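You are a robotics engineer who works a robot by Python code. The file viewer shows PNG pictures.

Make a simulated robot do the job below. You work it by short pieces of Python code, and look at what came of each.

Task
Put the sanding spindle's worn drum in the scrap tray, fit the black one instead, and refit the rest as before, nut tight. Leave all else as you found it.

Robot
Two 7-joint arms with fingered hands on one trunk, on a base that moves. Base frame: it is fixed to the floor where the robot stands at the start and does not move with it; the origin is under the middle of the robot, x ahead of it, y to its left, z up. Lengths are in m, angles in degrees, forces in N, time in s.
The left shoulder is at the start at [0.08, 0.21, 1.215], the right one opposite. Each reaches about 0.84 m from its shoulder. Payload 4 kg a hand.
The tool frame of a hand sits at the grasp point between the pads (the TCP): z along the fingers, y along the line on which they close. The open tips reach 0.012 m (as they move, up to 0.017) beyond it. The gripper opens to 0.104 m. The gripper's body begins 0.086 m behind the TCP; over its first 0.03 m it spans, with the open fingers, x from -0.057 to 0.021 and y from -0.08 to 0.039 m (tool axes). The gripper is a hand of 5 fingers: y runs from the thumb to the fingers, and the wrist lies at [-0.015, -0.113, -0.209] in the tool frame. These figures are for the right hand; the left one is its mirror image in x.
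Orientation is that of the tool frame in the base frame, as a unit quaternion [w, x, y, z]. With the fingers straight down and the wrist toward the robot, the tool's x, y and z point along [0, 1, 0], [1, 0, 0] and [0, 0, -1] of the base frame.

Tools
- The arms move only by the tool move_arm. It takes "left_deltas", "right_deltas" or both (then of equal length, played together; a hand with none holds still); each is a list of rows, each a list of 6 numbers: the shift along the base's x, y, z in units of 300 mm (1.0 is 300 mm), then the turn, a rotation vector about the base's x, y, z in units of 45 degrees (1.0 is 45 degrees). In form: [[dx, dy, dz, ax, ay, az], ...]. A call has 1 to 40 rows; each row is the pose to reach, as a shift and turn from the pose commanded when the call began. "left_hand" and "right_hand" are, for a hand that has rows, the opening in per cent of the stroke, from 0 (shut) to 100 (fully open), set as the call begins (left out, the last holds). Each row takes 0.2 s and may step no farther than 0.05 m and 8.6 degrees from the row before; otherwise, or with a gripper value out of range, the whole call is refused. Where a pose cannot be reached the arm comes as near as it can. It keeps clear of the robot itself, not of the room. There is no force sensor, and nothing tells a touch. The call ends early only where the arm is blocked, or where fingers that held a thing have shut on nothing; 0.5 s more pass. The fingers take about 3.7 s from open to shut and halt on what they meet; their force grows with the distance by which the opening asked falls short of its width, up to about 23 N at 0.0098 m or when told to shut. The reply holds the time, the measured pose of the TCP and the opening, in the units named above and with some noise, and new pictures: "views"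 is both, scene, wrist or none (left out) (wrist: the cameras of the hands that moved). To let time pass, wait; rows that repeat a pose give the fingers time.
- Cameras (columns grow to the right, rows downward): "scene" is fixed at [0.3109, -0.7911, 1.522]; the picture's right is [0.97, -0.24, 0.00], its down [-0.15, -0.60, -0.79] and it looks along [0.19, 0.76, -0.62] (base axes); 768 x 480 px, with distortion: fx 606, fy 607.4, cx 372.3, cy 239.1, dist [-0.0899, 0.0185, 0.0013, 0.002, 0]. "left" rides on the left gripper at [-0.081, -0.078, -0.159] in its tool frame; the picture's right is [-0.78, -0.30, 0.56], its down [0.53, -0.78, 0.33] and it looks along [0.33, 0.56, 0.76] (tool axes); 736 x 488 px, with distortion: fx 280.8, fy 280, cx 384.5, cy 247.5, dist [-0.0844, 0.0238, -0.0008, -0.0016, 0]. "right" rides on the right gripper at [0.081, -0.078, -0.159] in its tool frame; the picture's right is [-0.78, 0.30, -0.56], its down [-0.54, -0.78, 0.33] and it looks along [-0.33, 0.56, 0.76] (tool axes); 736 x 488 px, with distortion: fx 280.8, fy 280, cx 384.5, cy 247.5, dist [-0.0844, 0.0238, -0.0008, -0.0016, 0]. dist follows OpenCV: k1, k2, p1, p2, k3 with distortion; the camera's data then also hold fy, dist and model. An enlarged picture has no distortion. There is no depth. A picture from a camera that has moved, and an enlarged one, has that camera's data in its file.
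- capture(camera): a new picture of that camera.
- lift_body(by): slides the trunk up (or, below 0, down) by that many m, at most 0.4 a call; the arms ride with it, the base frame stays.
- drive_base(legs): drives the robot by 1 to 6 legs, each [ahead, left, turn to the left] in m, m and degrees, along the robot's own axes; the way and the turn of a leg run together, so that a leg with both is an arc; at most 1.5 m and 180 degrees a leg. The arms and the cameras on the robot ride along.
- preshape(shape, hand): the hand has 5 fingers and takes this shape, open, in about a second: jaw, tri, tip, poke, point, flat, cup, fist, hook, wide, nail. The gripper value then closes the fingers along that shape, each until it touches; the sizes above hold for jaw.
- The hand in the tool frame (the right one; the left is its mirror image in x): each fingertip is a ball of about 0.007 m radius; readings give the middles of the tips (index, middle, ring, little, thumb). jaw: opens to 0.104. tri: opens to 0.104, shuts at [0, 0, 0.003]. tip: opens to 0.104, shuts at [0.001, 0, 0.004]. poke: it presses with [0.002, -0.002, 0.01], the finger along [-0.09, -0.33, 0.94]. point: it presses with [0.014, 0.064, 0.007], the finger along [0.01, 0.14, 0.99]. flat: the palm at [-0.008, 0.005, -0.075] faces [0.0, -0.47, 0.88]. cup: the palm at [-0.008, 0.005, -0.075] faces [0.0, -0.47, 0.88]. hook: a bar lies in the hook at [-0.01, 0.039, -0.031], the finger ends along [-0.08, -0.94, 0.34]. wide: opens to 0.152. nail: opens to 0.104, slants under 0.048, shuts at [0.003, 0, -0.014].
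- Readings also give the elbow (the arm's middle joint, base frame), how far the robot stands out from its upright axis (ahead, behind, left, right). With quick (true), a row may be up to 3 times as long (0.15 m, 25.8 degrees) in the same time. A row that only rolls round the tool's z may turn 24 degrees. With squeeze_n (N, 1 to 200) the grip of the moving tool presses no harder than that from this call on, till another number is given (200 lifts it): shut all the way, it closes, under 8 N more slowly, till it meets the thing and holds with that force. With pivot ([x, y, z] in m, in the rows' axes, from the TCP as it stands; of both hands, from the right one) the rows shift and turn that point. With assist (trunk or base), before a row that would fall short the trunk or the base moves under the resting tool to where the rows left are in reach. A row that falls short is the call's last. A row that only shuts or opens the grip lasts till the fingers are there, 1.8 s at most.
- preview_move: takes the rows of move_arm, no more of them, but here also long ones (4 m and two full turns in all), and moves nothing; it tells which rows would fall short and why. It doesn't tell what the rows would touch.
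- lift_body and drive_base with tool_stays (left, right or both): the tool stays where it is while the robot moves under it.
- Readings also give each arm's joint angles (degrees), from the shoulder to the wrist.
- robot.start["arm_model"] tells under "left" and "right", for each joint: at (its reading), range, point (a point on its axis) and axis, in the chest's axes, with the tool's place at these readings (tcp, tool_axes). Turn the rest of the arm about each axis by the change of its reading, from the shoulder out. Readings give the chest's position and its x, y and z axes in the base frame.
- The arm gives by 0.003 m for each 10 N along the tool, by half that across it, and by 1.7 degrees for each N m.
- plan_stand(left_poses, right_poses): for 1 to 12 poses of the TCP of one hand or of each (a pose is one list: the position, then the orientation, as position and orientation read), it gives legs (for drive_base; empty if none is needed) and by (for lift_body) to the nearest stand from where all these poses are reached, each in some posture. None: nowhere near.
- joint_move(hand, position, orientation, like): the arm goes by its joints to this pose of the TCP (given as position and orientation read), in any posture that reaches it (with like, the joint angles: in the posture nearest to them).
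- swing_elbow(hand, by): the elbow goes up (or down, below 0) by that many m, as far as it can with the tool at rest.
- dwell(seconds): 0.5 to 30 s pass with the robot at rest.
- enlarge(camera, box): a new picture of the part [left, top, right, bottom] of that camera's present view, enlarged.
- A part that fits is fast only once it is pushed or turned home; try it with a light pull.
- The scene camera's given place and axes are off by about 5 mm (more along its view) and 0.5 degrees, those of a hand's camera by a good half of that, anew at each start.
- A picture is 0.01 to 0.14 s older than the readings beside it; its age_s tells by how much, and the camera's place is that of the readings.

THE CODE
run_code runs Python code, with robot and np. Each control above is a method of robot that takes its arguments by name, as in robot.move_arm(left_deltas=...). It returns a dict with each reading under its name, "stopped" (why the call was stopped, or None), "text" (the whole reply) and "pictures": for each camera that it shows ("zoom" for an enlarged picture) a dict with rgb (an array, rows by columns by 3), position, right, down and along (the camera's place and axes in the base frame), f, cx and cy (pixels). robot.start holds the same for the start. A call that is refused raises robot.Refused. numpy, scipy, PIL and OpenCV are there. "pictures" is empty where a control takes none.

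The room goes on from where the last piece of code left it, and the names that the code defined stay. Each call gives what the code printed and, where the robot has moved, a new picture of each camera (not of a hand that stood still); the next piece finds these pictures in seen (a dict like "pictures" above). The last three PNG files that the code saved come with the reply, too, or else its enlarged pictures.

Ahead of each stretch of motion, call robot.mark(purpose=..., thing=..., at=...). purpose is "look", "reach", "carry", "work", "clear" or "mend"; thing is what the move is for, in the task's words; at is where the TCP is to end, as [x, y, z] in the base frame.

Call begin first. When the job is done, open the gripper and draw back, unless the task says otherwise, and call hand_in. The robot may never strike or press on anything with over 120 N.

Request:
begin()

```text
The code runs in /workdir/runs/start0.
time: 0.0
left_position: [0.5715, -0.0064, 1.1243]
left_orientation: [-0.001, 0.707, 0.707, 0.001]
left_grip_width: 0.1035
left_shape: jaw
left_fingertips: [[-0.0062, 0.0587, 0.0023], [0.0113, 0.0592, 0.0044], [0.0285, 0.0598, 0.0001], [0.043, 0.0569, -0.0195], [0.0003, -0.0585, 0.0015]]
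left_joint angles: [-21.1, 67.4, -10.6, 78.0, -7.3, -111.6, 23.4]
left_elbow: [0.333, 0.1121, 1.0825]
right_position: [0.446, -0.379, 1.2937]
right_orientation: [-0.002, 0.707, 0.707, 0.0]
right_grip_width: 0.1035
right_shape: jaw
right_fingertips: [[0.0054, 0.0576, 0.0043], [-0.0107, 0.0591, 0.0046], [-0.0284, 0.0598, 0.0002], [-0.0431, 0.0569, -0.0195], [0.0002, -0.059, 0.0022]]
right_joint angles: [67.7, 101.8, -35.1, 83.1, 83.7, -110.3, 16.2]
right_elbow: [0.1839, -0.4897, 1.2624]
trunk travel left (down, up): [-0.59, 0.25]
robot x, y, heading: [-0.0018, 0.0011, 0.3]
stands out: [0.647, 0.27, 0.292, 0.555]
chest position: [0.0029, -0.0026, 1.2153]
chest axes: [[1.0, 0.0, -0.0027], [0.0, 1.0, 0.0015], [0.0027, -0.0015, 1.0]]
at 0 s; pictures: scene, right, left
```

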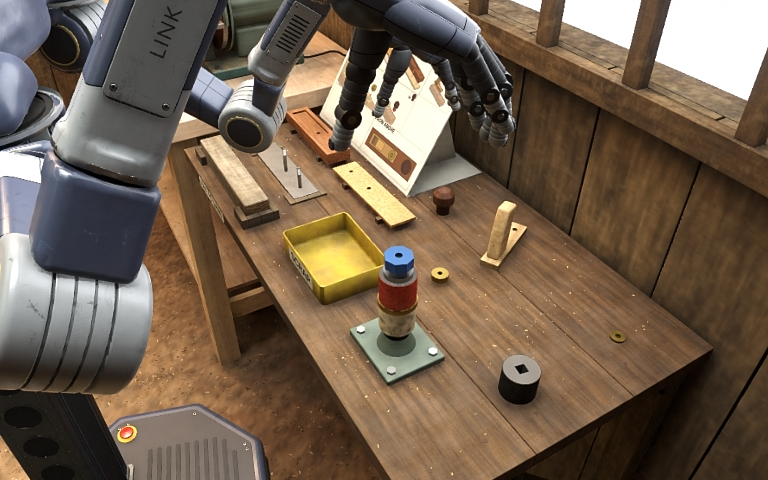

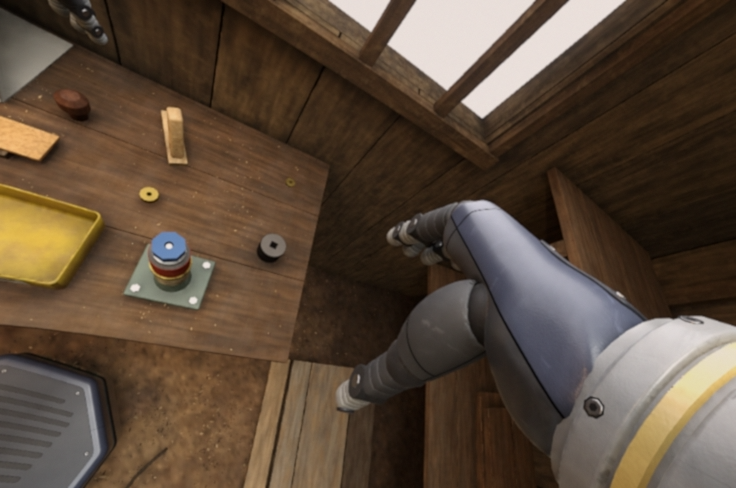

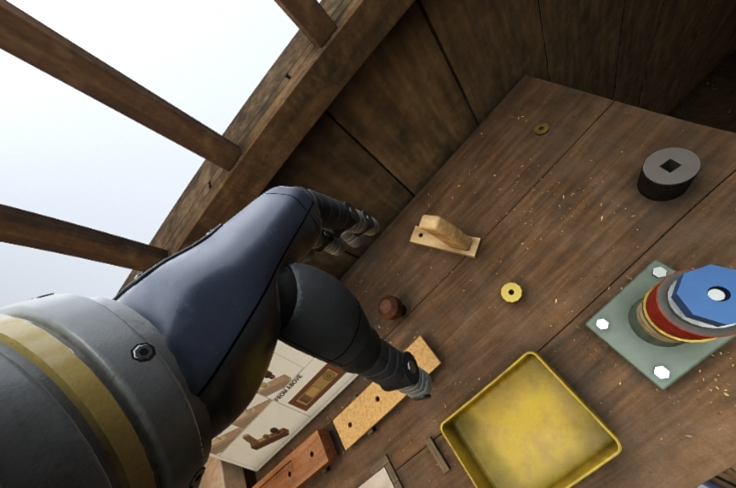

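```python
from PIL import Image
print(robot.start.keys())
print(robot.start['arm_model'])
def sv(p,name): Image.fromarray(p['rgb']).save(name)
r=robot.enlarge(camera='scene',box=[330,230,470,390]); z1=r['pictures']['zoom']; sv(z1,'z1.png'); print({k:v for k,v in z1.items() if k!='rgb'}, z1['rgb'].shape)
r=robot.enlarge(camera='left',box=[570,230,736,400]); z2=r['pictures']['zoom']; sv(z2,'z2.png');print({k:v for k,v in z2.items() if k!='rgb'}, z2['rgb'].shape)
r=robot.enlarge(camera='right',box=[110,215,230,320]); z3=r['pictures']['zoom']; sv(z3,'z3.png');print({k:v for k,v in z3.items() if k!='rgb'}, z3['rgb'].shape)
for k,p in robot.start['pictures'].items(): print(k,{k:v for k,v in p.items() if k!='rgb'})
```

```text
dict_keys(['stopped', 'text', 'time', 'left_position', 'left_orientation', 'left_grip_width', 'left_shape', 'left_fingertips', 'left_joint angles', 'left_elbow', 'right_position', 'right_orientation', 'right_grip_width', 'right_shape', 'right_fingertips', 'right_joint angles', 'right_elbow', 'trunk travel left (down, up)', 'robot x, y, heading', 'stands out', 'chest position', 'chest axes', 'pictures', 'arm_model'])
{'left': {'at': [-21.12, 67.42, -10.57, 78.03, -7.29, -111.63, 23.44], 'range': [[-107.0, 107.0], [-66.0, 124.0], [-147.0, 147.0], [2.0, 147.0], [-164.0, 164.0], [-115.0, 115.0], [-172.0, 172.0]], 'point': [[0.0765, 0.212, 0.07], [0.0767, 0.2118, 0.0], [0.1543, 0.1818, -0.0343], [0.3297, 0.118, -0.1325], [0.3579, 0.0879, -0.0435], [0.4509, 0.0127, 0.1217], [0.4933, 0.0126, 0.066]], 'axis': [[-0.0027, 0.0015, 1.0], [-0.3604, -0.9328, 0.0004], [-0.8623, 0.3333, 0.3811], [-0.4195, -0.8918, -0.1692], [-0.4563, 0.3683, -0.8101], [-0.3166, -0.918, -0.239], [-0.6049, 0.0012, 0.7963]], 'slides': [False, False, False, False, False, False, False], 'tcp':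 [0.5652, -0.0026, -0.087], 'tool_axes': [[-0.0002, 1.0, -0.0017], [1.0, 0.0002, 0.0038], [0.0038, -0.0017, -1.0]]}, 'right': {'at': [67.7, 101.83, -35.11, 83.08, 83.69, -110.27, 16.17], 'range': [[-107.0, 107.0], [-66.0, 124.0], [-147.0, 147.0], [2.0, 147.0], [-164.0, 164.0], [-115.0, 115.0], [-172.0, 172.0]], 'point': [[0.0765, -0.208, 0.0706], [0.0767, -0.2082, 0.0006], [0.1101, -0.2896, 0.0193], [0.1786, -0.4872, 0.0468], [0.2211, -0.4431, 0.1234], [0.3247, -0.3895, 0.2908], [0.3671, -0.3896, 0.235]], 'axis': [[0.0027, -0.0015, -1.0], [-0.9252, -0.3795, -0.0019], [0.3708, -0.9052, 0.2074], [-0.8031, -0.2004, 0.5611], [0.5077, 0.2628, 0.8205], [0.2218, -0.9601, 0.1703], [0.6051, -0.0015, -0.7961]], 'slides': [False, False, False, False, False, False, False], 'tcp': [0.439, -0.3749, 0.082], 'tool_axes': [[-0.0001, 1.0, -0.0019], [1.0, 0.0001, 0.0041], [0.0041, -0.0019, -1.0]]}}
{'position': array([ 0.3109, -0.7911,  1.522 ]), 'right': array([ 0.9713, -0.238 ,  0.    ]), 'down': array([-0.1471, -0.6002, -0.7862]), 'along': array([ 0.1871,  0.7636, -0.618 ]), 'f': 1811.4, 'cx': 300.8, 'cy': 27.1, 'age_s': 0.021} (480, 768, 3)
{'position': array([ 0.4935, -0.0878,  1.2826]), 'right': array([-0.2969, -0.7742, -0.559 ]), 'down': array([-0.7775,  0.5359, -0.3293]), 'along': array([ 0.5545,  0.3367, -0.7611]), 'f': 739.9, 'cx': -347.6, 'cy': 48.9, 'age_s': 0.039} (486, 736, 3)
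{'position': array([ 0.3682, -0.2975,  1.453 ]), 'right': array([ 0.296 , -0.7763,  0.5566]), 'down': array([-0.7776, -0.5342, -0.3316]), 'along': array([ 0.5547, -0.3347, -0.7617]), 'f': 1216.6, 'cx': 1343.4, 'cy': 149.0, 'age_s': 0.025} (486, 736, 3)
scene {'position': array([ 0.3109, -0.7911,  1.522 ]), 'right': array([ 0.9713, -0.238 ,  0.    ]), 'down': array([-0.1471, -0.6002, -0.7862]), 'along': array([ 0.1871,  0.7636, -0.618 ]), 'f': 606.0, 'cx': 372.3, 'cy': 239.1, 'fy': 607.4, 'dist': array([-0.0899,  0.0185,  0.0013,  0.002 ,  0.    ]), 'model': 'radial', 'age_s': 0.021}
right {'position': array([ 0.3682, -0.2975,  1.453 ]), 'right': array([ 0.296 , -0.7763,  0.5566]), 'down': array([-0.7776, -0.5342, -0.3316]), 'along': array([ 0.5547, -0.3347, -0.7617]), 'f': 280.8, 'cx': 384.5, 'cy': 247.5, 'fy': 280.0, 'dist': array([-0.0844,  0.0238, -0.0008, -0.0016,  0.    ]), 'model': 'radial', 'age_s': 0.025}
left {'position': array([ 0.4935, -0.0878,  1.2826]), 'right': array([-0.2969, -0.7742, -0.559 ]), 'down': array([-0.7775,  0.5359, -0.3293]), 'along': array([ 0.5545,  0.3367, -0.7611]), 'f': 280.8, 'cx': 384.5, 'cy': 247.5, 'fy': 280.0, 'dist': array([-0.0844,  0.0238, -0.0008, -0.0016,  0.    ]), 'model': 'radial', 'age_s': 0.039}
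at 0 s; pictures: z1.png, z2.png, z3.png
```

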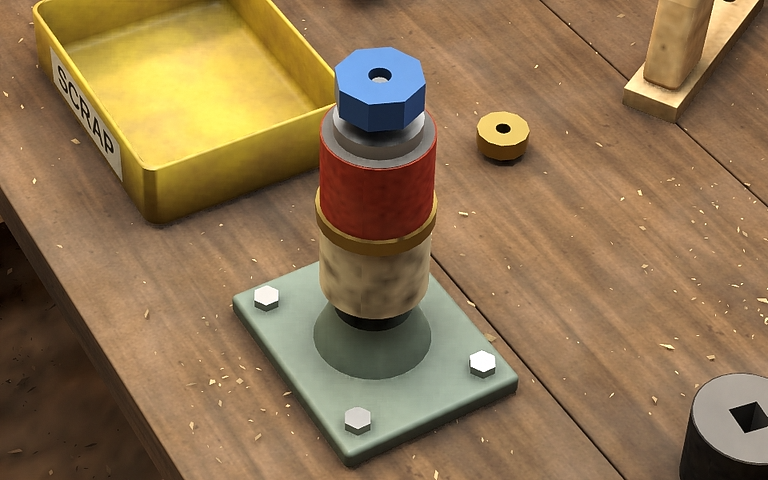

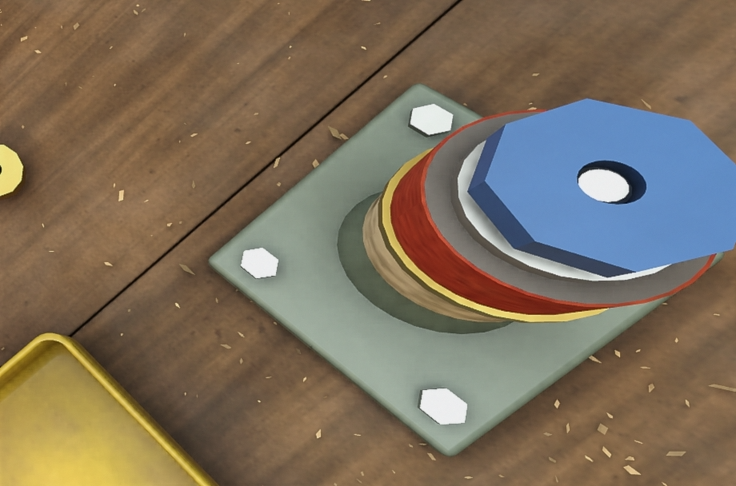

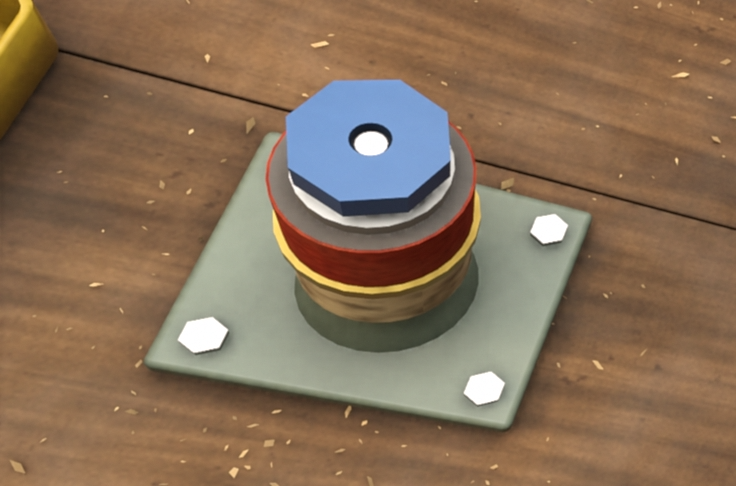

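```python
Z={}
def zoom(cam,box,name):
    r=robot.enlarge(camera=cam,box=box); p=r['pictures']['zoom']; sv(p,name+'.png'); Z[name]=p; return p
zoom('scene',[336,238,464,318],'a1')
zoom('scene',[336,290,464,370],'a2')
zoom('scene',[456,338,584,418],'a3')
for k in Z: print(k,{k:v for k,v in Z[k].items() if k in('f','cx','cy')})
```

```text
a1 {'f': 3629.6, 'cx': 217.7, 'cy': 7.1}
a2 {'f': 3619.8, 'cx': 218.1, 'cy': -303.7}
a3 {'f': 3533.0, 'cx': -487.3, 'cy': -576.7}
at 0 s; pictures: a1.png, a2.png, a3.png
```

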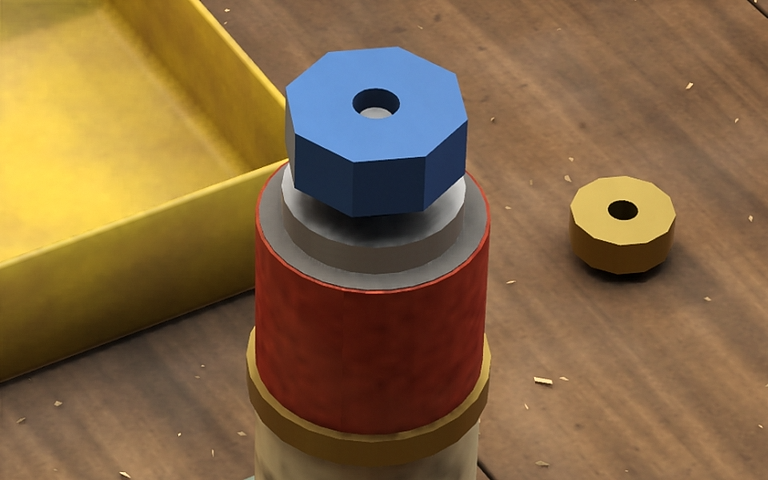

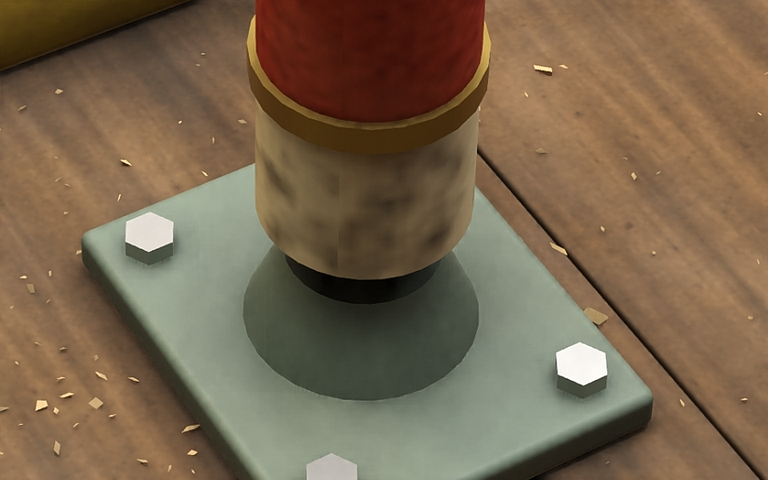

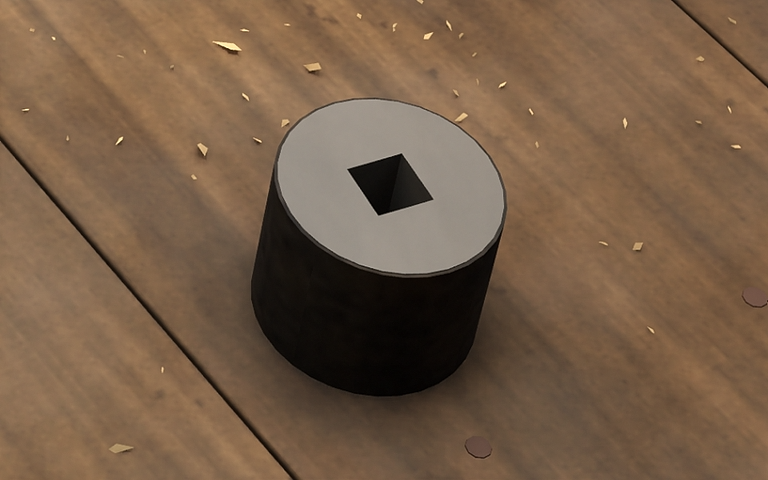

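```python
zoom('scene',[180,40,500,240],'b1')
zoom('left',[620,125,726,215],'b2')
zoom('right',[232,222,312,275],'b3')
```

```text
at 0 s; pictures: b1.png, b2.png, b3.png
```

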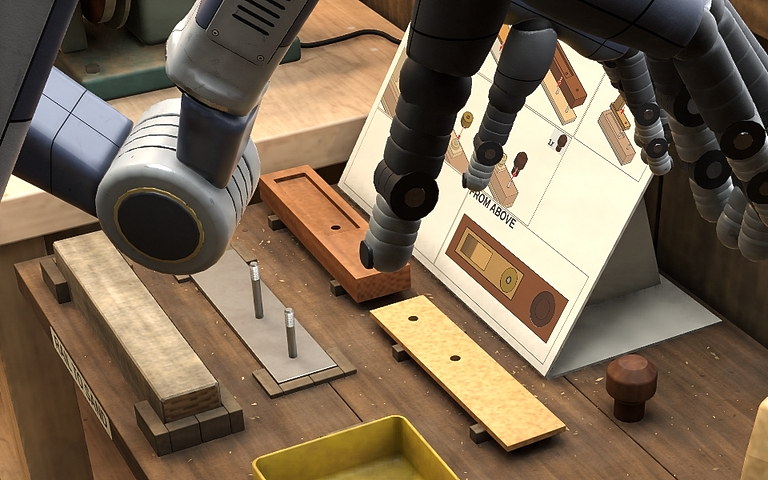

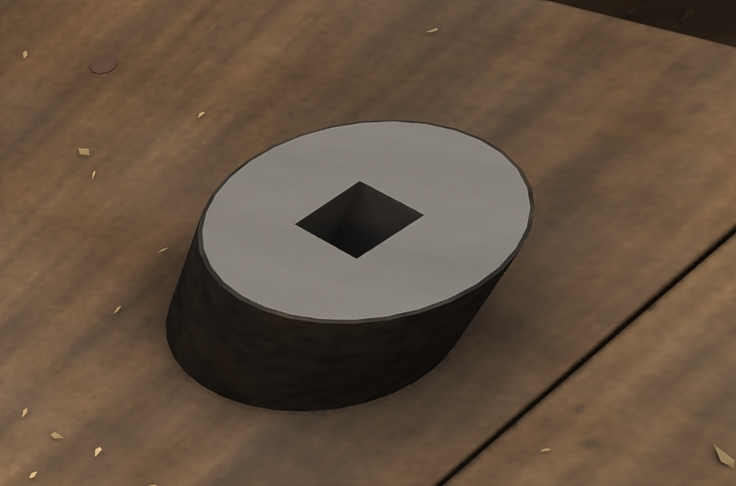

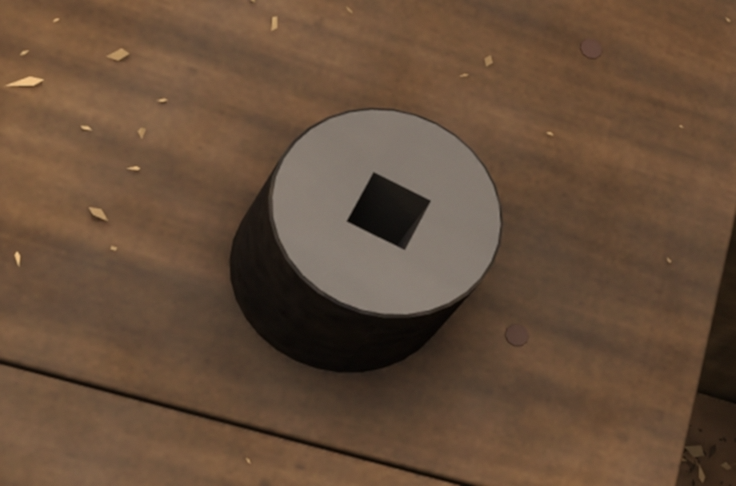

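```python
import cv2
from scipy.spatial.transform import Rotation as R
from scipy.optimize import least_squares
np.set_printoptions(precision=4,suppress=True,linewidth=150)
Z['z1'],Z['z2'],Z['z3']=z1,z2,z3
def camR(p):
    M=np.array([p['right'],p['down'],p['along']],float).T
    U,_,Vt=np.linalg.svd(M); return U@Vt
def ray(p,u,v):
    if 'dist' in p:
        K=np.array([[p['f'],0,p['cx']],[0,p['fy'],p['cy']],[0,0,1]])
        x,y=cv2.undistortPoints(np.array([[[u,v]]],float),K,np.array(p['dist']))[0,0]
    else: x,y=(u-p['cx'])/p['f'],(v-p['cy'])/p['f']
    d=camR(p)@np.array([x,y,1.]); return np.array(p['position'],float),d/np.linalg.norm(d)
def proj(p,X):
    X=np.atleast_2d(X); c=(X-p['position'])@camR(p)
    if 'dist' in p:
        K=np.array([[p['f'],0,p['cx']],[0,p['fy'],p['cy']],[0,0,1]])
        return cv2.projectPoints(c,np.zeros(3),np.zeros(3),K,np.array(p['dist']))[0][:,0]
    return np.c_[c[:,0]/c[:,2]*p['f']+p['cx'],c[:,1]/c[:,2]*p['f']+p['cy']]
def tri(obs):
    A=np.zeros((3,3));b=np.zeros(3);rs=[]
    for p,u,v in obs:
        if isinstance(p,str): p=Z[p]
        o,d=ray(p,u,v);M=np.eye(3)-np.outer(d,d);A+=M;b+=M@o;rs.append((o,M))
    X=np.linalg.solve(A,b); return X,np.array([np.linalg.norm(M@(X-o)) for o,M in rs])*1000
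def onz(p,u,v,z):
    if isinstance(p,str): p=Z[p]
    o,d=ray(p,u,v); return o+d*(z-o[2])/d[2]
OBS={'nut top':[('a1',376,103),('z2',612,182),('z3',370,139)],
'boltFL':[('z1',266,295),('z2',443,405),('z3',203,334)],
'boltFR':[('z1',357.5,418),('z3',484.5,387.5)],
'boltBR':[('z1',482,361),('z2',432,118.5),('z3',549,228.5)],
'blk c':[('a3',390.5,184),('b2',359,219),('b3',389,211)],
'blk1':[('a3',347,169),('b2',356.5,258),('b3',347,221)],
'blk2':[('a3',402,153.5),('b2',295,224),('b3',374,172)],
'blk3':[('a3',434,199),('b2',360,181),('b3',431,201)],
'blk4':[('a3',379,215),('b2',424,214.5),('b3',405,250)],
'nail':[('a3',756,297),('b2',104,64.5),('b3',591,48)],
}
for k,o in OBS.items():
    print(k,*tri(o))
    if len(o)==3: print('    hands only',*tri(o[1:]))
```

```text
nut top [ 0.4946 -0.1899  1.0011] [0.2468 4.6393 4.8607]
    hands only [ 0.4945 -0.1899  1.0007] [4.7488 4.7488]
boltFL [ 0.4478 -0.1545  0.8334] [0.7393 5.5542 6.0106]
    hands only [ 0.4476 -0.1545  0.8296] [5.721 5.721]
boltFR [ 0.47   -0.2426  0.8325] [3.4364 3.4364]
boltBR [ 0.5422 -0.2248  0.8348] [0.4305 6.168  6.4427]
    hands only [ 0.5424 -0.2251  0.8325] [6.2845 6.2845]
blk c [ 0.6421 -0.3105  0.8639] [0.3649 6.5219 6.8642]
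    hands only [ 0.6423 -0.3107  0.8631] [6.6901 6.6901]
blk1 [ 0.6343 -0.3038  0.8638] [0.2473 6.5167 6.6974]
    hands only [ 0.6346 -0.3041  0.8627] [6.6013 6.6013]
blk2 [ 0.6489 -0.3025  0.8638] [0.3187 6.4836 6.7636]
    hands only [ 0.6492 -0.3028  0.8628] [6.6189 6.6189]
blk3 [ 0.6501 -0.3171  0.8639] [0.4247 6.5161 6.9052]
    hands only [ 0.6504 -0.3175  0.8628] [6.7047 6.7047]
blk4 [ 0.6355 -0.3184  0.8639] [0.4257 6.4906 6.8727]
    hands only [ 0.6358 -0.3188  0.8627] [6.6747 6.6747]
nail [ 0.7365 -0.3315  0.8191] [0.4408 7.0586 7.4977]
    hands only [ 0.7365 -0.3316  0.8187] [7.2778 7.2778]
at 0 s; pictures: none, as the robot has not moved
```

```python
AX=np.array([0.4946,-0.1899])
def rad_sil(p,u,v,ax=AX):
    o,d=ray(Z[p],u,v); n=np.array([-d[1],d[0]]);n/=np.linalg.norm(n); t=(ax-o[:2])@d[:2]/(d[:2]@d[:2])
    return (ax-o[:2])@n, o[2]+t*d[2]
def z_front(p,u,v,r,ax=AX):
    o,d=ray(Z[p],u,v); a=d[:2]@d[:2]; b=2*d[:2]@(o[:2]-ax); c=(o[:2]-ax)@(o[:2]-ax)-r*r
    t=(-b-np.sqrt(b*b-4*a*c))/2/a; return o[2]+t*d[2]
for n,p,a,b in [('washer','a1',(282,188),(466,192)),('red','a1',(255.5,212),(491,215)),('spacer','a1',(246.5,355),(491.5,362)),('worn','a2',(255.5,205),(474,208)),('shoulder','a2',(286,258),(440,260))]:
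    print(n,rad_sil(p,*a),rad_sil(p,*b))
oc=[(330,52),(398,46.5),(456,74),(467.5,120),(426,156),(354,162),(295,133),(285.5,88)]
P=np.array([onz('a1',u,v,1.0011) for u,v in oc]); c=P.mean(0); print(c); print(np.linalg.norm(P-c,axis=1), np.degrees(np.arctan2(*(P-c)[:,[1,0]].T)))
rn=np.linalg.norm(P-c,axis=1).mean()
print('nut',z_front('a1',354,162,rn),z_front('a1',353,217,rn))
print('washer',z_front('a1',373,247,0.0212),z_front('a1',373,274,0.0212))
print('red',z_front('a1',373,293,0.0275),z_front('a1',370,434,0.0275))
print('spacer',z_front('a1',370,441,0.0297),z_front('a1',370,466,0.0297))
print('worn',z_front('a2',365,279,0.0275))
print('shoulder',z_front('a2',363,303,0.02))
BC=np.array([0.6421,-0.3105])
print('black',rad_sil('a3',273,172,BC),rad_sil('a3',507,208,BC),z_front('a3',390,276,0.0275,BC),z_front('a3',365,394,0.0275,BC))
zoom('scene',[270,200,400,310],'c1'); zoom('left',[430,340,640,488],'c2'); zoom('scene',[330,230,730,480],'c3')
```

```text
washer (np.float64(-0.02061919715631771), np.float64(0.9755504263917825)) (np.float64(0.02145962732437884), np.float64(0.9764457435000685))
red (np.float64(-0.026641708930163308), np.float64(0.9683329184602693)) (np.float64(0.02746450601414123), np.float64(0.970157675464686))
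spacer (np.float64(-0.028492677571210136), np.float64(0.9230863618448246)) (np.float64(0.029731346487238124), np.float64(0.9240298821517362))
worn (np.float64(-0.026070300096274375), np.float64(0.8678194508884891)) (np.float64(0.02800417001554757), np.float64(0.8700953503208221))
shoulder (np.float64(-0.01828399381318398), np.float64(0.8486519672931829)) (np.float64(0.02033915158316453), np.float64(0.8503867386434117))
[ 0.4949 -0.1899  1.0011]
[0.0209 0.0211 0.0211 0.021  0.0209 0.021  0.0212 0.0211] [ 104.7773   60.7826   15.7446  -29.9164  -74.2457 -119.3629 -164.5601  151.3242]
nut 1.0012561737746535 0.9851516301804201
washer 0.9768990948340076 0.9687321017529144
red 0.9687266007211053 0.9244268384292157
spacer 0.9243482388523486 0.9161825365422086
worn 0.8713178760627188
shoulder 0.8545897556863182
black (np.float64(-0.02670907068176501), np.float64(0.8586885849936107)) (np.float64(0.02689351655363113), np.float64(0.8686604215898794)) 0.8644381185026933 0.820509564566033
at 0 s; pictures: c1.png, c2.png, c3.png
```

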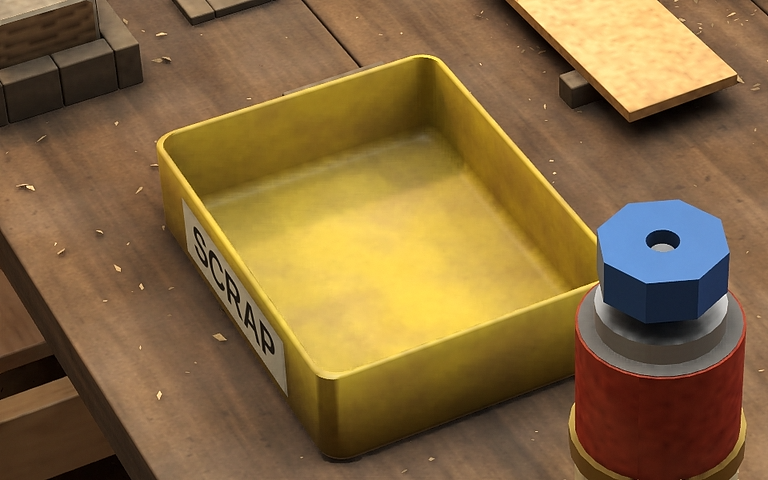

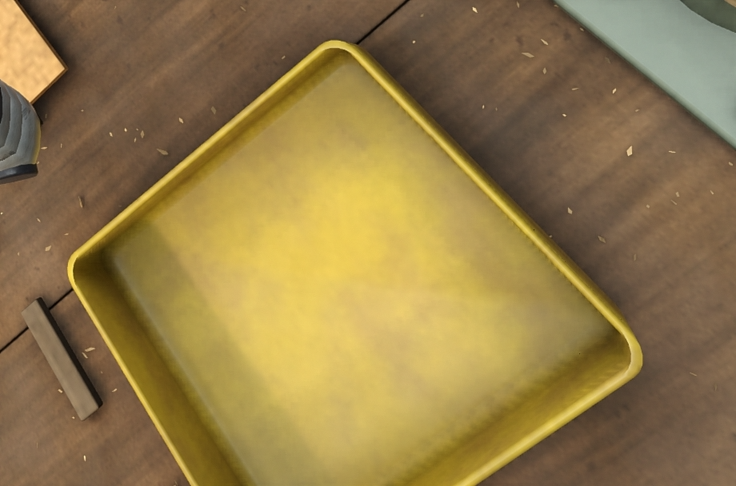

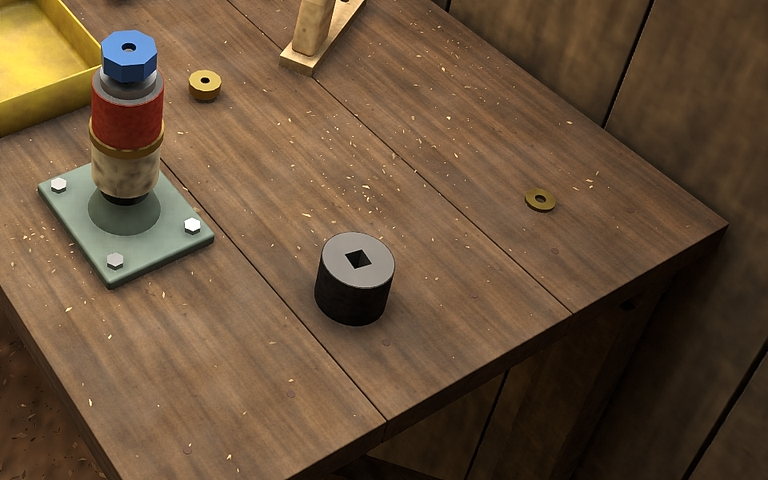

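```python
print('tray',tri([('c1',428,55),('c2',69,266)]),tri([('c1',326,376),('c2',640,362)]))
for uv in [(428,55),(326,376),(159,140)]: print(onz('c1',*uv,0.86))
print('brass nut',onz('a1',623,210,0.838))
for uv in [(728,226),(386,422),(0,285),(118,478),(540,199),(280,62),(312,75)]: print(uv,onz('c3',*uv,0.82))
R0=np.array([[0,1,0],[1,0,0],[0,0,-1.]]).T
def Rz(a): return R.from_euler('z',a,degrees=True).as_matrix()
def q2R(q): return R.from_quat([q[1],q[2],q[3],q[0]]).as_matrix()
def R2q(M):
    q=R.from_matrix(M).as_quat(); return [q[3],q[0],q[1],q[2]]
S=robot.start
CMD={h:[np.array(S[h+'_position'],float),q2R(S[h+'_orientation'])] for h in('left','right')}
def rows(h,poses):
    p0,Rc=CMD[h]
    return [[float(x) for x in np.r_[(np.array(p)-p0)/0.3,R.from_matrix(M@Rc.T).as_rotvec(degrees=True)/45]] for p,M in poses]
for dz in (0,-0.12,-0.24):
  for sg in (1,-1):
    ps=[([0.4947,-0.19,1.06+dz],R0)]+[([0.4947,-0.19,1.0+dz],Rz(sg*a)@R0) for a in range(0,271,15)]
    r=robot.preview_move(right_deltas=rows('right',ps)); print(dz,sg,r['text'])
```

```text
tray (array([0.4827, 0.1178, 0.8588]), array([2.0486, 2.0486])) (array([ 0.4033, -0.0742,  0.8609]), array([0.8498, 0.8498]))
[0.4806 0.1173 0.86  ]
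[ 0.4027 -0.0728  0.86  ]
[0.3608 0.0849 0.86  ]
brass nut [ 0.6078 -0.0642  0.838 ]
(728, 226) [ 0.9737 -0.3185  0.82  ]
(386, 422) [ 0.6218 -0.4158  0.82  ]
(0, 285) [ 0.383  -0.2356  0.82  ]
(118, 478) [ 0.4301 -0.4114  0.82  ]
(540, 199) [ 0.8404 -0.2553  0.82  ]
(280, 62) [ 0.6946 -0.0368  0.82  ]
(312, 75) [ 0.717 -0.062  0.82 ]
0 1 right hand would fall short: row 15, 16 (row 15: the arm would meet the robot's body; short by 0.0 m and 23.0 degrees; another posture of the arm reaches the last pose; with assist the robot looks for a place from which the rows are in reach)
right fingertips at the last pose, as now bent (base frame): [[0.499, -0.247, 0.998], [0.482, -0.248, 0.997], [0.465, -0.247, 1.001], [0.45, -0.245, 1.02], [0.493, -0.13, 0.998]]
0 -1 right hand would fall short: row 12, 13, 14, 15 (row 12: the arm would meet the robot's body; short by 0.0 m and 8.0 degrees; another posture of the arm reaches the last pose; with assist the robot looks for a place from which the rows are in reach)
right fingertips at the last pose, as now bent (base frame): [[0.487, -0.13, 0.998], [0.504, -0.129, 0.997], [0.521, -0.129, 1.001], [0.536, -0.132, 1.02], [0.493, -0.247, 0.998]]
-0.12 1 right hand would fall short: row 15, 16, 17 (row 15: joint 6, 7 at its end (1 is at the shoulder); short by 0.002 m and 34.0 degrees; another posture of the arm reaches the last pose; with assist the robot looks for a place from which the rows are in reach)
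right fingertips at the last pose, as now bent (base frame): [[0.499, -0.247, 0.878], [0.482, -0.248, 0.877], [0.465, -0.247, 0.881], [0.45, -0.245, 0.9], [0.493, -0.13, 0.878]]
-0.12 -1 right hand would fall short: row 11, 12, 13, 14, 15 (row 11: joint 6, 7 at its end (1 is at the shoulder); short by 0.001 m and 5.0 degrees; another posture of the arm reaches the last pose; with assist the robot looks for a place from which the rows are in reach)
right fingertips at the last pose, as now bent (base frame): [[0.487, -0.13, 0.878], [0.504, -0.129, 0.877], [0.521, -0.129, 0.881], [0.536, -0.132, 0.9], [0.493, -0.247, 0.878]]
-0.24 1 every row is in reach
right fingertips at the last pose, as now bent (base frame): [[0.499, -0.247, 0.758], [0.482, -0.248, 0.757], [0.465, -0.247, 0.761], [0.45, -0.245, 0.78], [0.493, -0.13, 0.758]]
-0.24 -1 every row is in reach
right fingertips at the last pose, as now bent (base frame): [[0.487, -0.13, 0.758], [0.504, -0.129, 0.757], [0.521, -0.129, 0.761], [0.536, -0.132, 0.78], [0.493, -0.247, 0.758]]
at 0 s; pictures: scene
```

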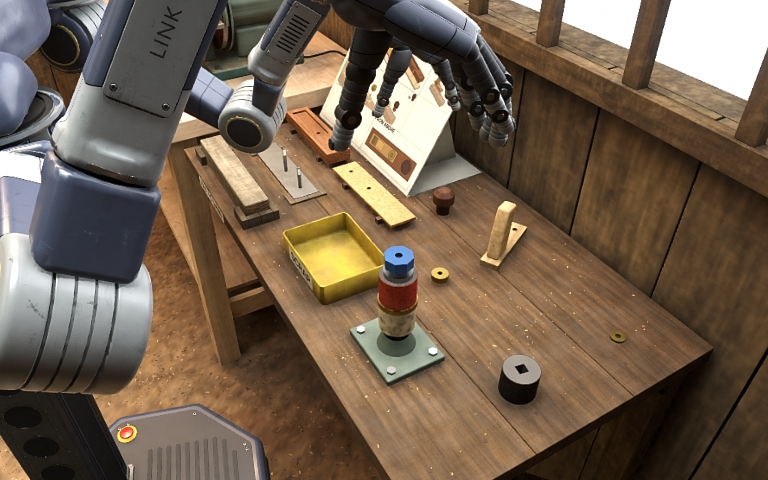

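```python
AM=S['arm_model']
def fk(h,q,chest=np.array([0.0029,-0.0026,1.2153])):
    m=AM[h]; Rr=np.eye(3); t=np.zeros(3); pts=[]
    for i in range(7):
        a=np.array(m['axis'][i]);a/=np.linalg.norm(a); p=np.array(m['point'][i]); pts.append(Rr@p+t+chest)
        Ri=R.from_rotvec(a*np.radians(q[i]-m['at'][i])).as_matrix()
        t=Rr@(p-Ri@p)+t; Rr=Rr@Ri
    return Rr@np.array(m['tcp'])+t+chest, Rr@np.array(m['tool_axes']).T, np.array(pts)
def ik(h,p,M,q0,chest):
    rg=np.array(AM[h]['range'])
    def f(q):
        a,B,_=fk(h,q,chest); return np.r_[(a-p)*1000,R.from_matrix(B@M.T).as_rotvec(degrees=True)*3,(q-q0)*0.01,(q-rg.mean(1))/(rg[:,1]-rg[:,0])*0.5]
    s=least_squares(f,np.clip(q0,rg[:,0]+.1,rg[:,1]-.1),bounds=(rg[:,0],rg[:,1])); return s.x,np.linalg.norm(s.fun[:6])
for dz in (0.2,):
  ch=np.array([0.0029,-0.0026,1.2153+dz])
  for sg in(1,-1):
    q=np.array(S['right_joint angles'],float)
    for s in np.linspace(0,1,8):
        q,e=ik('right',(1-s)*np.array([0.446,-0.379,1.294+dz])+s*np.array([0.4947,-0.19,1.0]),R0,q,ch)
    for a in range(0,271,15):
        q,e=ik('right',np.array([0.4947,-0.19,1.0]),Rz(sg*a)@R0,q,ch)
        if a%30==0: print(sg*a,q.round(0),round(e,2),fk('right',q,ch)[2][3])
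for dz in (-0.16,-0.2):
  for sg in (1,-1):
    ps=[([0.4947,-0.19,1.06+dz],R0)]+[([0.4947,-0.19,1.0+dz],Rz(sg*a)@R0) for a in range(0,271,15)]
    r=robot.preview_move(right_deltas=rows('right',ps)); print(dz,sg,r['text'].split('\n')[0])
print(r.keys())
```

```text
0 [ 65.  30. -89.  97.  12. -65.  32.] 0.0 [ 0.1261 -0.3551  1.1563]
30 [ 67.  41. -92.  92.  45. -54.  -5.] 0.0 [ 0.1393 -0.4014  1.1912]
60 [ 60.  47. -84.  80.  73. -60. -48.] 0.0 [ 0.1722 -0.4086  1.2094]
90 [ 47.  52. -77.  65.  87. -76. -82.] 0.0 [ 0.2239 -0.3953  1.2275]
120 [  33.   58.  -73.   48.   91.  -92. -110.] 0.0 [ 0.2787 -0.3645  1.2512]
150 [  20.   62.  -74.   35.   87. -103. -136.] 0.0 [ 0.3198 -0.3211  1.2727]
180 [  12.   65.  -78.   30.   79. -109. -161.] 0.0 [ 0.3391 -0.2864  1.2842]
210 [  13.   72. -106.   45.   90. -102. -172.] 13.59 [ 0.3565 -0.2924  1.3318]
240 [  10.   84. -128.   68.   90.  -86. -172.] 42.87 [ 0.3719 -0.2784  1.3958]
270 [   3.   93. -147.   86.   78.  -69. -172.] 56.45 [ 0.3772 -0.2396  1.4475]
0 [ 65.  30. -89.  97.  12. -65.  32.] 0.0 [ 0.1261 -0.3551  1.1563]
-30 [ 47.  24. -77.  95.  -9. -82.  62.] 0.0 [ 0.1472 -0.3116  1.1409]
-60 [  25.   29.  -62.   84.  -12. -101.   91.] 0.0 [ 0.1961 -0.2847  1.1488]
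-90 [   9.   35.  -46.   70.   -8. -114.  115.] 0.0 [ 0.2384 -0.2501  1.1637]
-120 [ -24.   41.   17.   53.  -42. -115.  122.] 0.0 [ 0.2435 -0.1326  1.1762]
-150 [ -24.   53.   44.   38.  -55. -115.  145.] 0.0 [ 0.2858 -0.1019  1.226 ]
-180 [ -18.   60.   58.   30.  -54. -115.  171.] 0.0 [ 0.3169 -0.1172  1.2567]
-210 [-21.  76. 112.  50. -90. -98. 172.] 29.38 [ 0.3467 -0.0893  1.3503]
-240 [-14.  88. 136.  71. -90. -80. 172.] 57.23 [ 0.3675 -0.124   1.4219]
-270 [-10.  93. 147.  86. -71. -68. 172.] 68.31 [ 0.3713 -0.1469  1.451 ]
-0.16 1 every row is in reach
-0.16 -1 every row is in reach
-0.2 1 every row is in reach
-0.2 -1 every row is in reach
dict_keys(['stopped', 'text', 'every row is in reach', 'right fingertips at the last pose, as now bent (base frame)', 'pictures'])
at 0 s; pictures: scene
```

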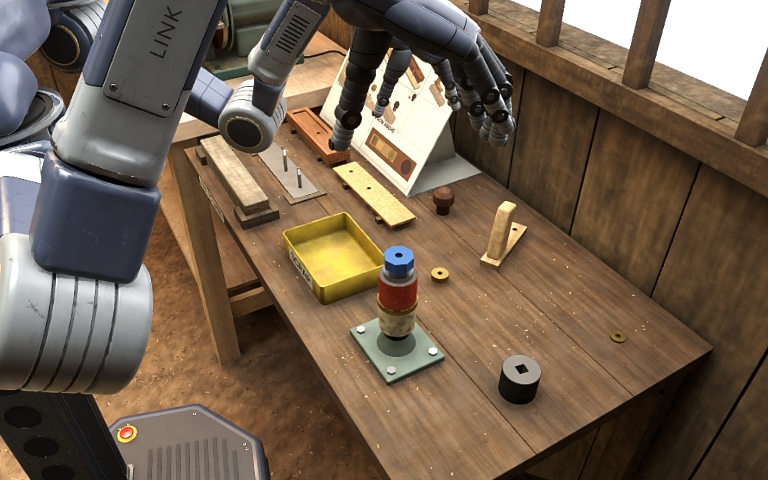

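```python
import time
def readings(n=12,cam='scene'):
    rs=[robot.capture(camera=cam) for _ in range(n)]
    return rs
t0=time.time(); rs=readings(8,'right'); print(time.time()-t0, rs[0].keys())
for r in rs: print(r['pictures']['right']['position'],r['pictures']['right']['along'],r.get('right_position'),r.get('right_orientation'),r.get('time'))
t0=time.time(); r=robot.enlarge(camera='right',box=[110,215,230,320]); print(time.time()-t0, r['text'])
```

```text
4.36960506439209 dict_keys(['stopped', 'text', 'taken', 'pictures'])
[ 0.3682 -0.2975  1.453 ] [ 0.5547 -0.3347 -0.7617] None None None
[ 0.3682 -0.2975  1.453 ] [ 0.5547 -0.3347 -0.7617] None None None
[ 0.3682 -0.2975  1.453 ] [ 0.5547 -0.3347 -0.7617] None None None
[ 0.3682 -0.2975  1.453 ] [ 0.5547 -0.3347 -0.7617] None None None
[ 0.3682 -0.2975  1.453 ] [ 0.5547 -0.3347 -0.7617] None None None
[ 0.3682 -0.2975  1.453 ] [ 0.5547 -0.3347 -0.7617] None None None
[ 0.3682 -0.2975  1.453 ] [ 0.5547 -0.3347 -0.7617] None None None
[ 0.3682 -0.2975  1.453 ] [ 0.5547 -0.3347 -0.7617] None None None
1.0740752220153809 4.33 times; it has an f, cx and cy of its own
at 0 s; pictures: 034_zoom.png
```

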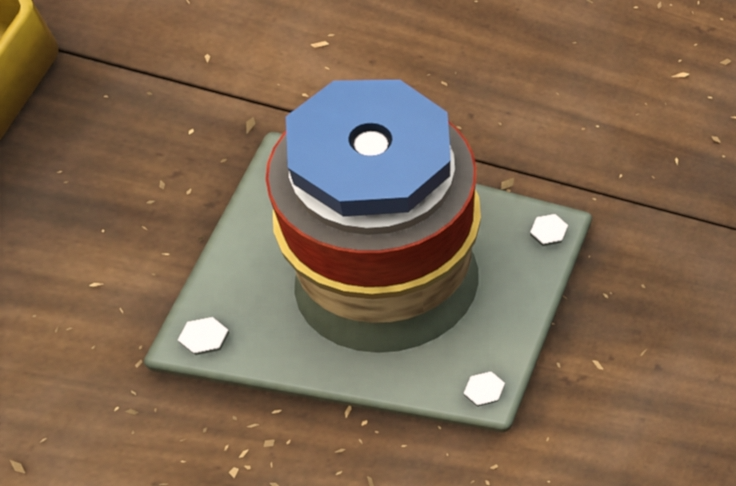

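```python
X0,X1,Y0,Y1,RES=0.33,0.95,-0.45,0.10,0.0004
gx,gy=np.meshgrid(np.arange(X1,X0,-RES),np.arange(Y1,Y0,-RES),indexing='ij')
def tiles(cam,boxes): return [robot.enlarge(camera=cam,box=[int(x) for x in b])['pictures']['zoom'] for b in boxes]
def grid(u0,v0,u1,v1,w,h):
    nu=int(np.ceil((u1-u0)/(w*0.97))); nv=int(np.ceil((v1-v0)/(h*0.97)))
    return [[u,v,u+w,v+h] for u in np.linspace(u0,u1-w,nu) for v in np.linspace(v0,v1-h,nv)]
def ortho(ts,z=0.82,pose=None):
    out=np.zeros(gx.shape+(3,),np.uint8); G=np.stack([gx,gy,np.full_like(gx,z)],-1)
    o,M=pose if pose else (ts[0]['position'],camR(ts[0]))
    c=(G-o)@M; xn=c[...,0]/c[...,2]; yn=c[...,1]/c[...,2]
    for p in ts:
        u=(xn*p['f']+p['cx']).astype('f4'); v=(yn*p['f']+p['cy']).astype('f4'); H,W=p['rgb'].shape[:2]
        m=(u>=0)&(u<=W-1)&(v>=0)&(v<=H-1)&(c[...,2]>0)
        out[m]=cv2.remap(p['rgb'],u,v,cv2.INTER_LINEAR)[m]
    return out
V={}
V['scene']=dict(cam='scene',ts=tiles('scene',grid(290,190,720,480,160,100)))
V['r0']=dict(cam='right',ts=tiles('right',grid(20,110,335,365,132,88)))
V['l0']=dict(cam='left',ts=tiles('left',grid(400,80,736,488,180,120)))
for k in V: V[k]['o']=ortho(V[k]['ts']); Image.fromarray(V[k]['o']).resize((825,930)).save('o_'+k+'.png')
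```

```text
at 0 s; pictures: o_scene.png, o_r0.png, o_l0.png
```

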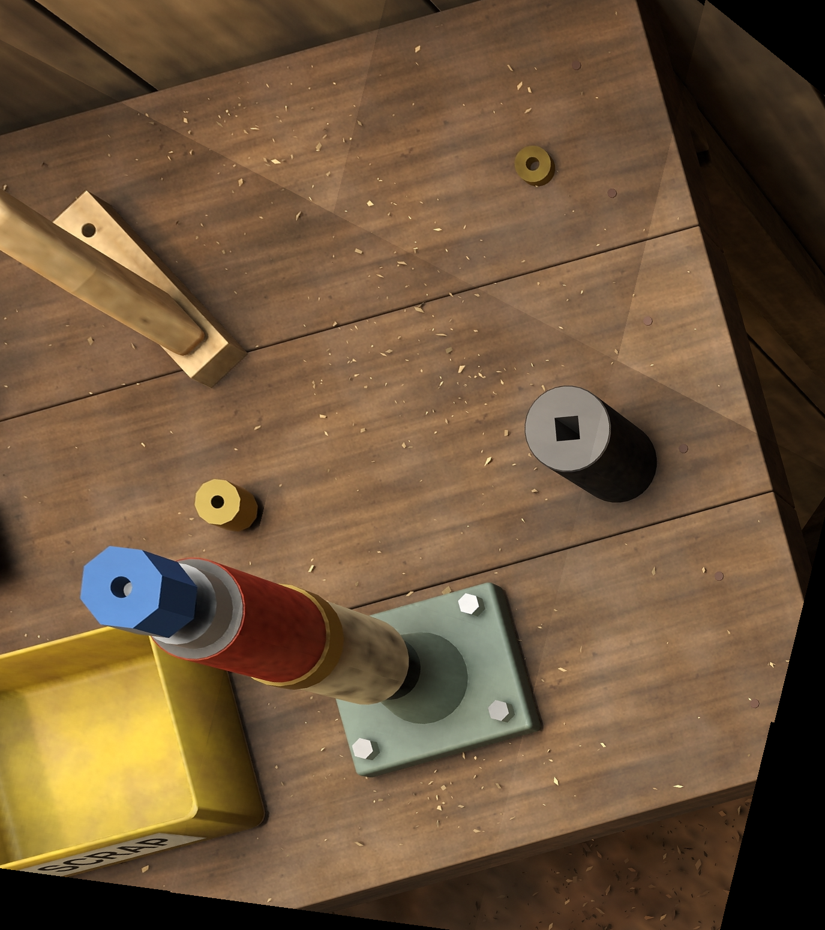

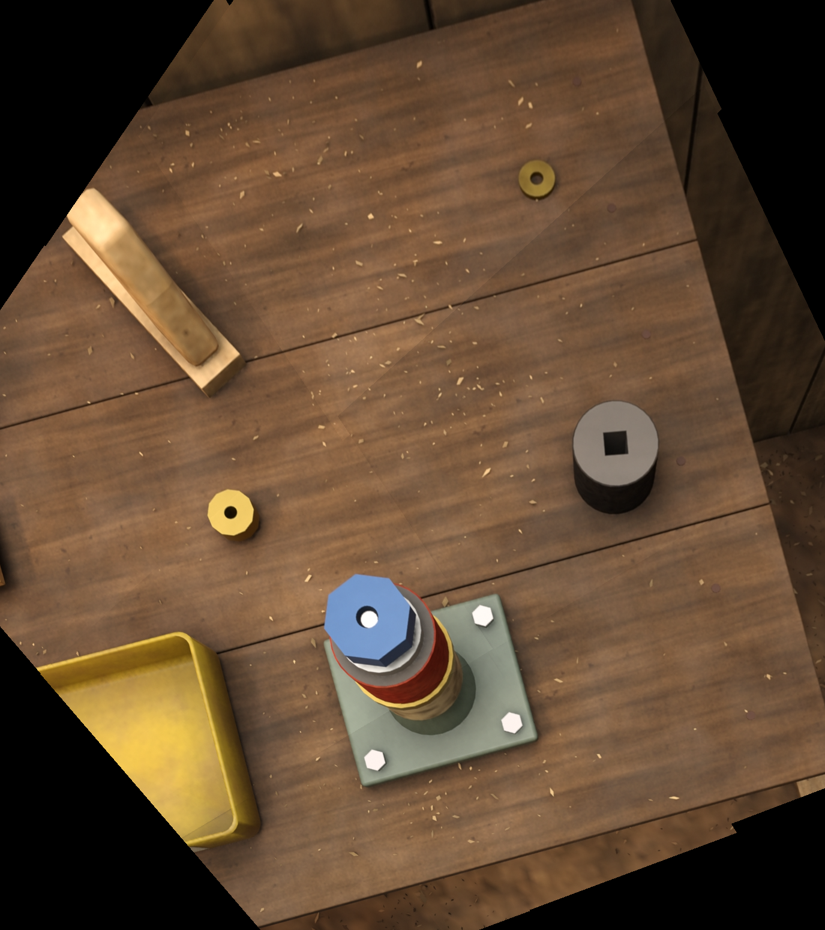

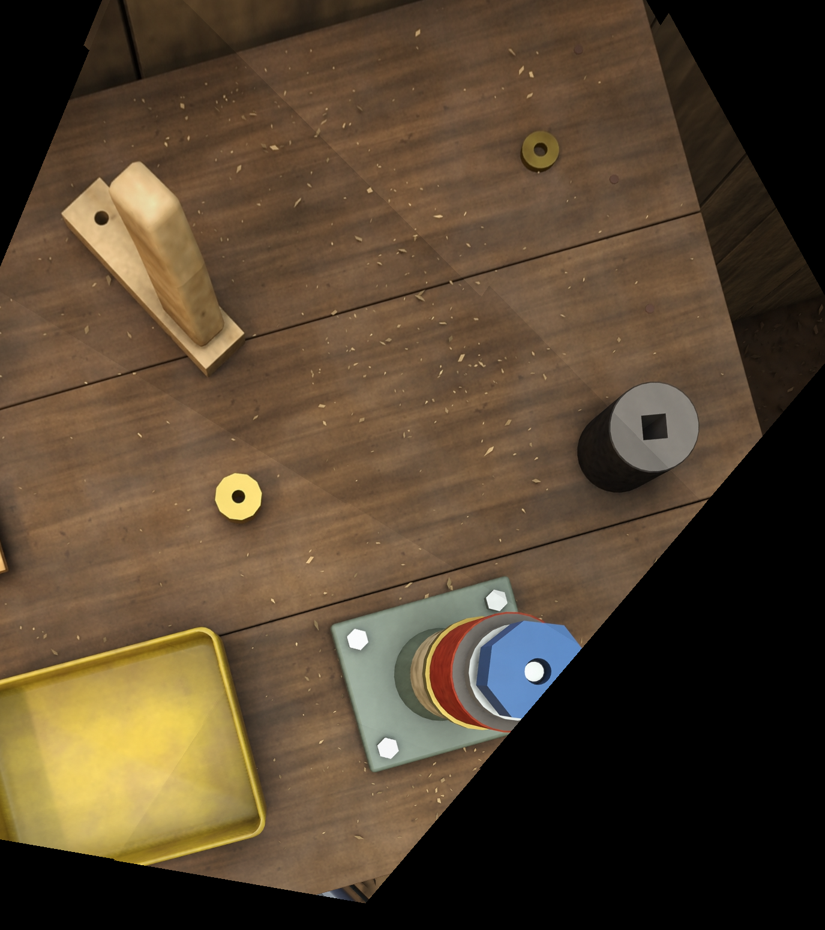

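```python
def hp(im):
    g=np.log(cv2.cvtColor(im,cv2.COLOR_RGB2GRAY).astype('f4')+10)
    return cv2.GaussianBlur(g,(0,0),1.3)-cv2.GaussianBlur(g,(0,0),7)
def woodmask(im):
    hsv=cv2.cvtColor(cv2.medianBlur(im,15),cv2.COLOR_RGB2HSV)
    m=((hsv[...,0]>=7)&(hsv[...,0]<=17)&(hsv[...,1]>60)&(hsv[...,2]>45)&(hsv[...,2]<200)).astype('u1')
    return cv2.erode(m,np.ones((51,51),'u1'))
REF=hp(V['scene']['o']); mk=woodmask(V['scene']['o'])
poly=(np.array([[0,150],[500,10],[625,10],[790,600],[745,770],[300,890],[290,700],[200,560],[0,600]])*gx.shape[1]/825).astype('i4')
m2=np.zeros_like(mk); cv2.fillPoly(m2,[poly],1); mk&=m2
FP=cv2.goodFeaturesToTrack(REF,350,0.02,22,mask=mk,blockSize=7)[:,0].astype(int); print(len(FP))
def pix2w(c,r,z=0.82): return np.array([X1-r*RES,Y1-c*RES,z])
CAL={'scene':np.zeros(6),'right':np.zeros(6),'left':np.zeros(6)}; ZT=0.82
def corr(o,M,e): return o+M@e[:3], M@R.from_rotvec(e[3:]).as_matrix()
def nom(v): return np.array(v['ts'][0]['position'],float),camR(v['ts'][0])
def match(v,srch=45):
    o,M=corr(*nom(v),CAL[v['cam']]); im=ortho(v['ts'],ZT,(o,M)); v['o']=im; H=hp(im); m=woodmask(im); out={}; h=22
    for i,(c,r) in enumerate(FP):
        if min(c,r)<h+srch or r+h+srch>=H.shape[0] or c+h+srch>=H.shape[1]: continue
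        res=cv2.matchTemplate(H[r-h-srch:r+h+srch+1,c-h-srch:c+h+srch+1],REF[r-h:r+h+1,c-h:c+h+1],cv2.TM_CCOEFF_NORMED)
        _,mx,_,(a,b)=cv2.minMaxLoc(res)
        if mx<0.75 or min(a,b)<1 or max(a,b)>2*srch-1 or not m[r+b-srch,c+a-srch]: continue
        da=0.5*(res[b,a-1]-res[b,a+1])/(res[b,a-1]-2*mx+res[b,a+1]); db=0.5*(res[b-1,a]-res[b+1,a])/(res[b-1,a]-2*mx+res[b+1,a])
        cc=(pix2w(c+a+da-srch,r+b+db-srch,ZT)-o)@M; out[i]=cc/np.linalg.norm(cc)
    v['m']=out; return len(out)
o,M=nom(V['scene']); SD=np.array([(pix2w(c,r)-o)@M for c,r in FP]); SD/=np.linalg.norm(SD,axis=1)[:,None]
def worldpts(es,zt):
    o,M=corr(*nom(V['scene']),es); d=SD@M.T; return o+d*((zt-o[2])/d[:,2])[:,None]
def bundle(sp=0.0003,sa=0.05,verbose=True):
    global ZT,WP
    ks=[k for k in V if k!='scene' and len(V[k].get('m',{}))>=8]
    def f(x):
        cal={'scene':x[0:6],'right':x[6:12],'left':x[12:18]}; W=worldpts(cal['scene'],x[18]); res=[];pri=[]
        for j,k in enumerate(ks):
            v=V[k]; e=x[19+6*j:25+6*j]; o,M=corr(*corr(*nom(v),cal[v['cam']]),e); idx=list(v['m']); c=(W[idx]-o)@M; n=np.linalg.norm(c,axis=1)[:,None]
            rr=(c-np.array([v['m'][i] for i in idx])*n)/0.00015; v['rms']=np.median(np.linalg.norm(rr,axis=1))*0.15; v['e']=e; v['pose']=(o,M)
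            s=np.linalg.norm(rr,axis=1)[:,None]+1e-9; res.append((rr/s*np.sqrt(4*np.log1p(s*s/4))).ravel()); pri+= [e[:3]/sp,e[3:]/np.radians(sa)]
        pri+=[x[0:3]/0.005,x[3:6]/np.radians(.5),x[6:9]/0.003,x[9:12]/np.radians(.3),x[12:15]/0.003,x[15:18]/np.radians(.3)]
        return np.concatenate(res+pri)
    x0=np.r_[CAL['scene'],CAL['right'],CAL['left'],ZT,np.concatenate([V[k].get('e',np.zeros(6)) for k in ks])]
    s=least_squares(f,x0,x_scale=0.001,max_nfev=200); x=s.x; f(x)
    CAL['scene'],CAL['right'],CAL['left'],ZT=x[0:6],x[6:12],x[12:18],x[18]; WP=worldpts(CAL['scene'],ZT)
    sd=np.sqrt(np.diag(np.linalg.inv(s.jac.T@s.jac)))
    if verbose:
        for i,k in enumerate(CAL): print(k,(CAL[k][:3]*1000).round(2),np.degrees(CAL[k][3:]).round(3),'sd',(sd[6*i:6*i+3]*1000).round(2))
        print('ZT',ZT,sd[18])
        for k in ks: print(k,len(V[k]['m']),round(V[k]['rms'],3),(V[k]['e'][:3]*1000).round(2),np.degrees(V[k]['e'][3:]).round(3))
for k in('r0','l0'): print(match(V[k]))
bundle()
def fix(p,cam,pose=None):
    if isinstance(p,str): p=Z[p]
    o,M=pose if pose else corr(np.array(p['position'],float),camR(p),CAL[cam]); q=dict(p); q.update(position=o,right=M[:,0],down=M[:,1],along=M[:,2]); return q
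CAMOF={'a1':'scene','z1':'scene','a3':'scene','z2':'left','b2':'left','z3':'right','b3':'right'}
def report():
  for k,o in OBS.items(): print(k,*tri([(fix(n,CAMOF[n],{'left':V['l0']['pose'],'right':V['r0']['pose'],'scene':None}[CAMOF[n]]),u,v) for n,u,v in o]))
report()
```

```text
261
233
182
scene [ 0.51 -9.36 14.34] [ 0.017 -0.092  0.24 ] sd [2.53 2.51 4.07]
right [ 0.47 -2.13  2.56] [ 0.397  0.242 -0.055] sd [1.99 1.97 2.03]
left [ 4.59 -0.27 -6.02] [-0.181  0.353  0.303] sd [2.14 2.14 2.43]
ZT 0.8404449321014812 0.004599997455132998
r0 233 0.173 [ 0.   -0.02  0.03] [ 0.011  0.007 -0.002]
l0 182 0.187 [ 0.05 -0.   -0.06] [-0.005  0.01   0.008]
nut top [ 0.4918 -0.1928  1.017 ] [0.2562 0.2016 0.0769]
boltFL [ 0.4465 -0.1594  0.8566] [0.2199 0.2402 0.1577]
boltFR [ 0.4703 -0.2452  0.8559] [0.0745 0.0745]
boltBR [ 0.5372 -0.2269  0.8568] [0.0838 0.0868 0.1034]
blk c [ 0.6337 -0.3096  0.8838] [0.247  0.2073 0.0459]
blk1 [ 0.6261 -0.3031  0.8837] [0.094  0.1674 0.1129]
blk2 [ 0.6403 -0.3019  0.8836] [0.2068 0.2539 0.1084]
blk3 [ 0.6415 -0.316   0.8837] [0.3018 0.2796 0.1409]
blk4 [ 0.6274 -0.3172  0.8837] [0.2747 0.2479 0.1286]
nail [ 0.7248 -0.3301  0.8402] [0.2456 0.339  0.094 ]
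at 0 s; pictures: none, as the robot has not moved
```

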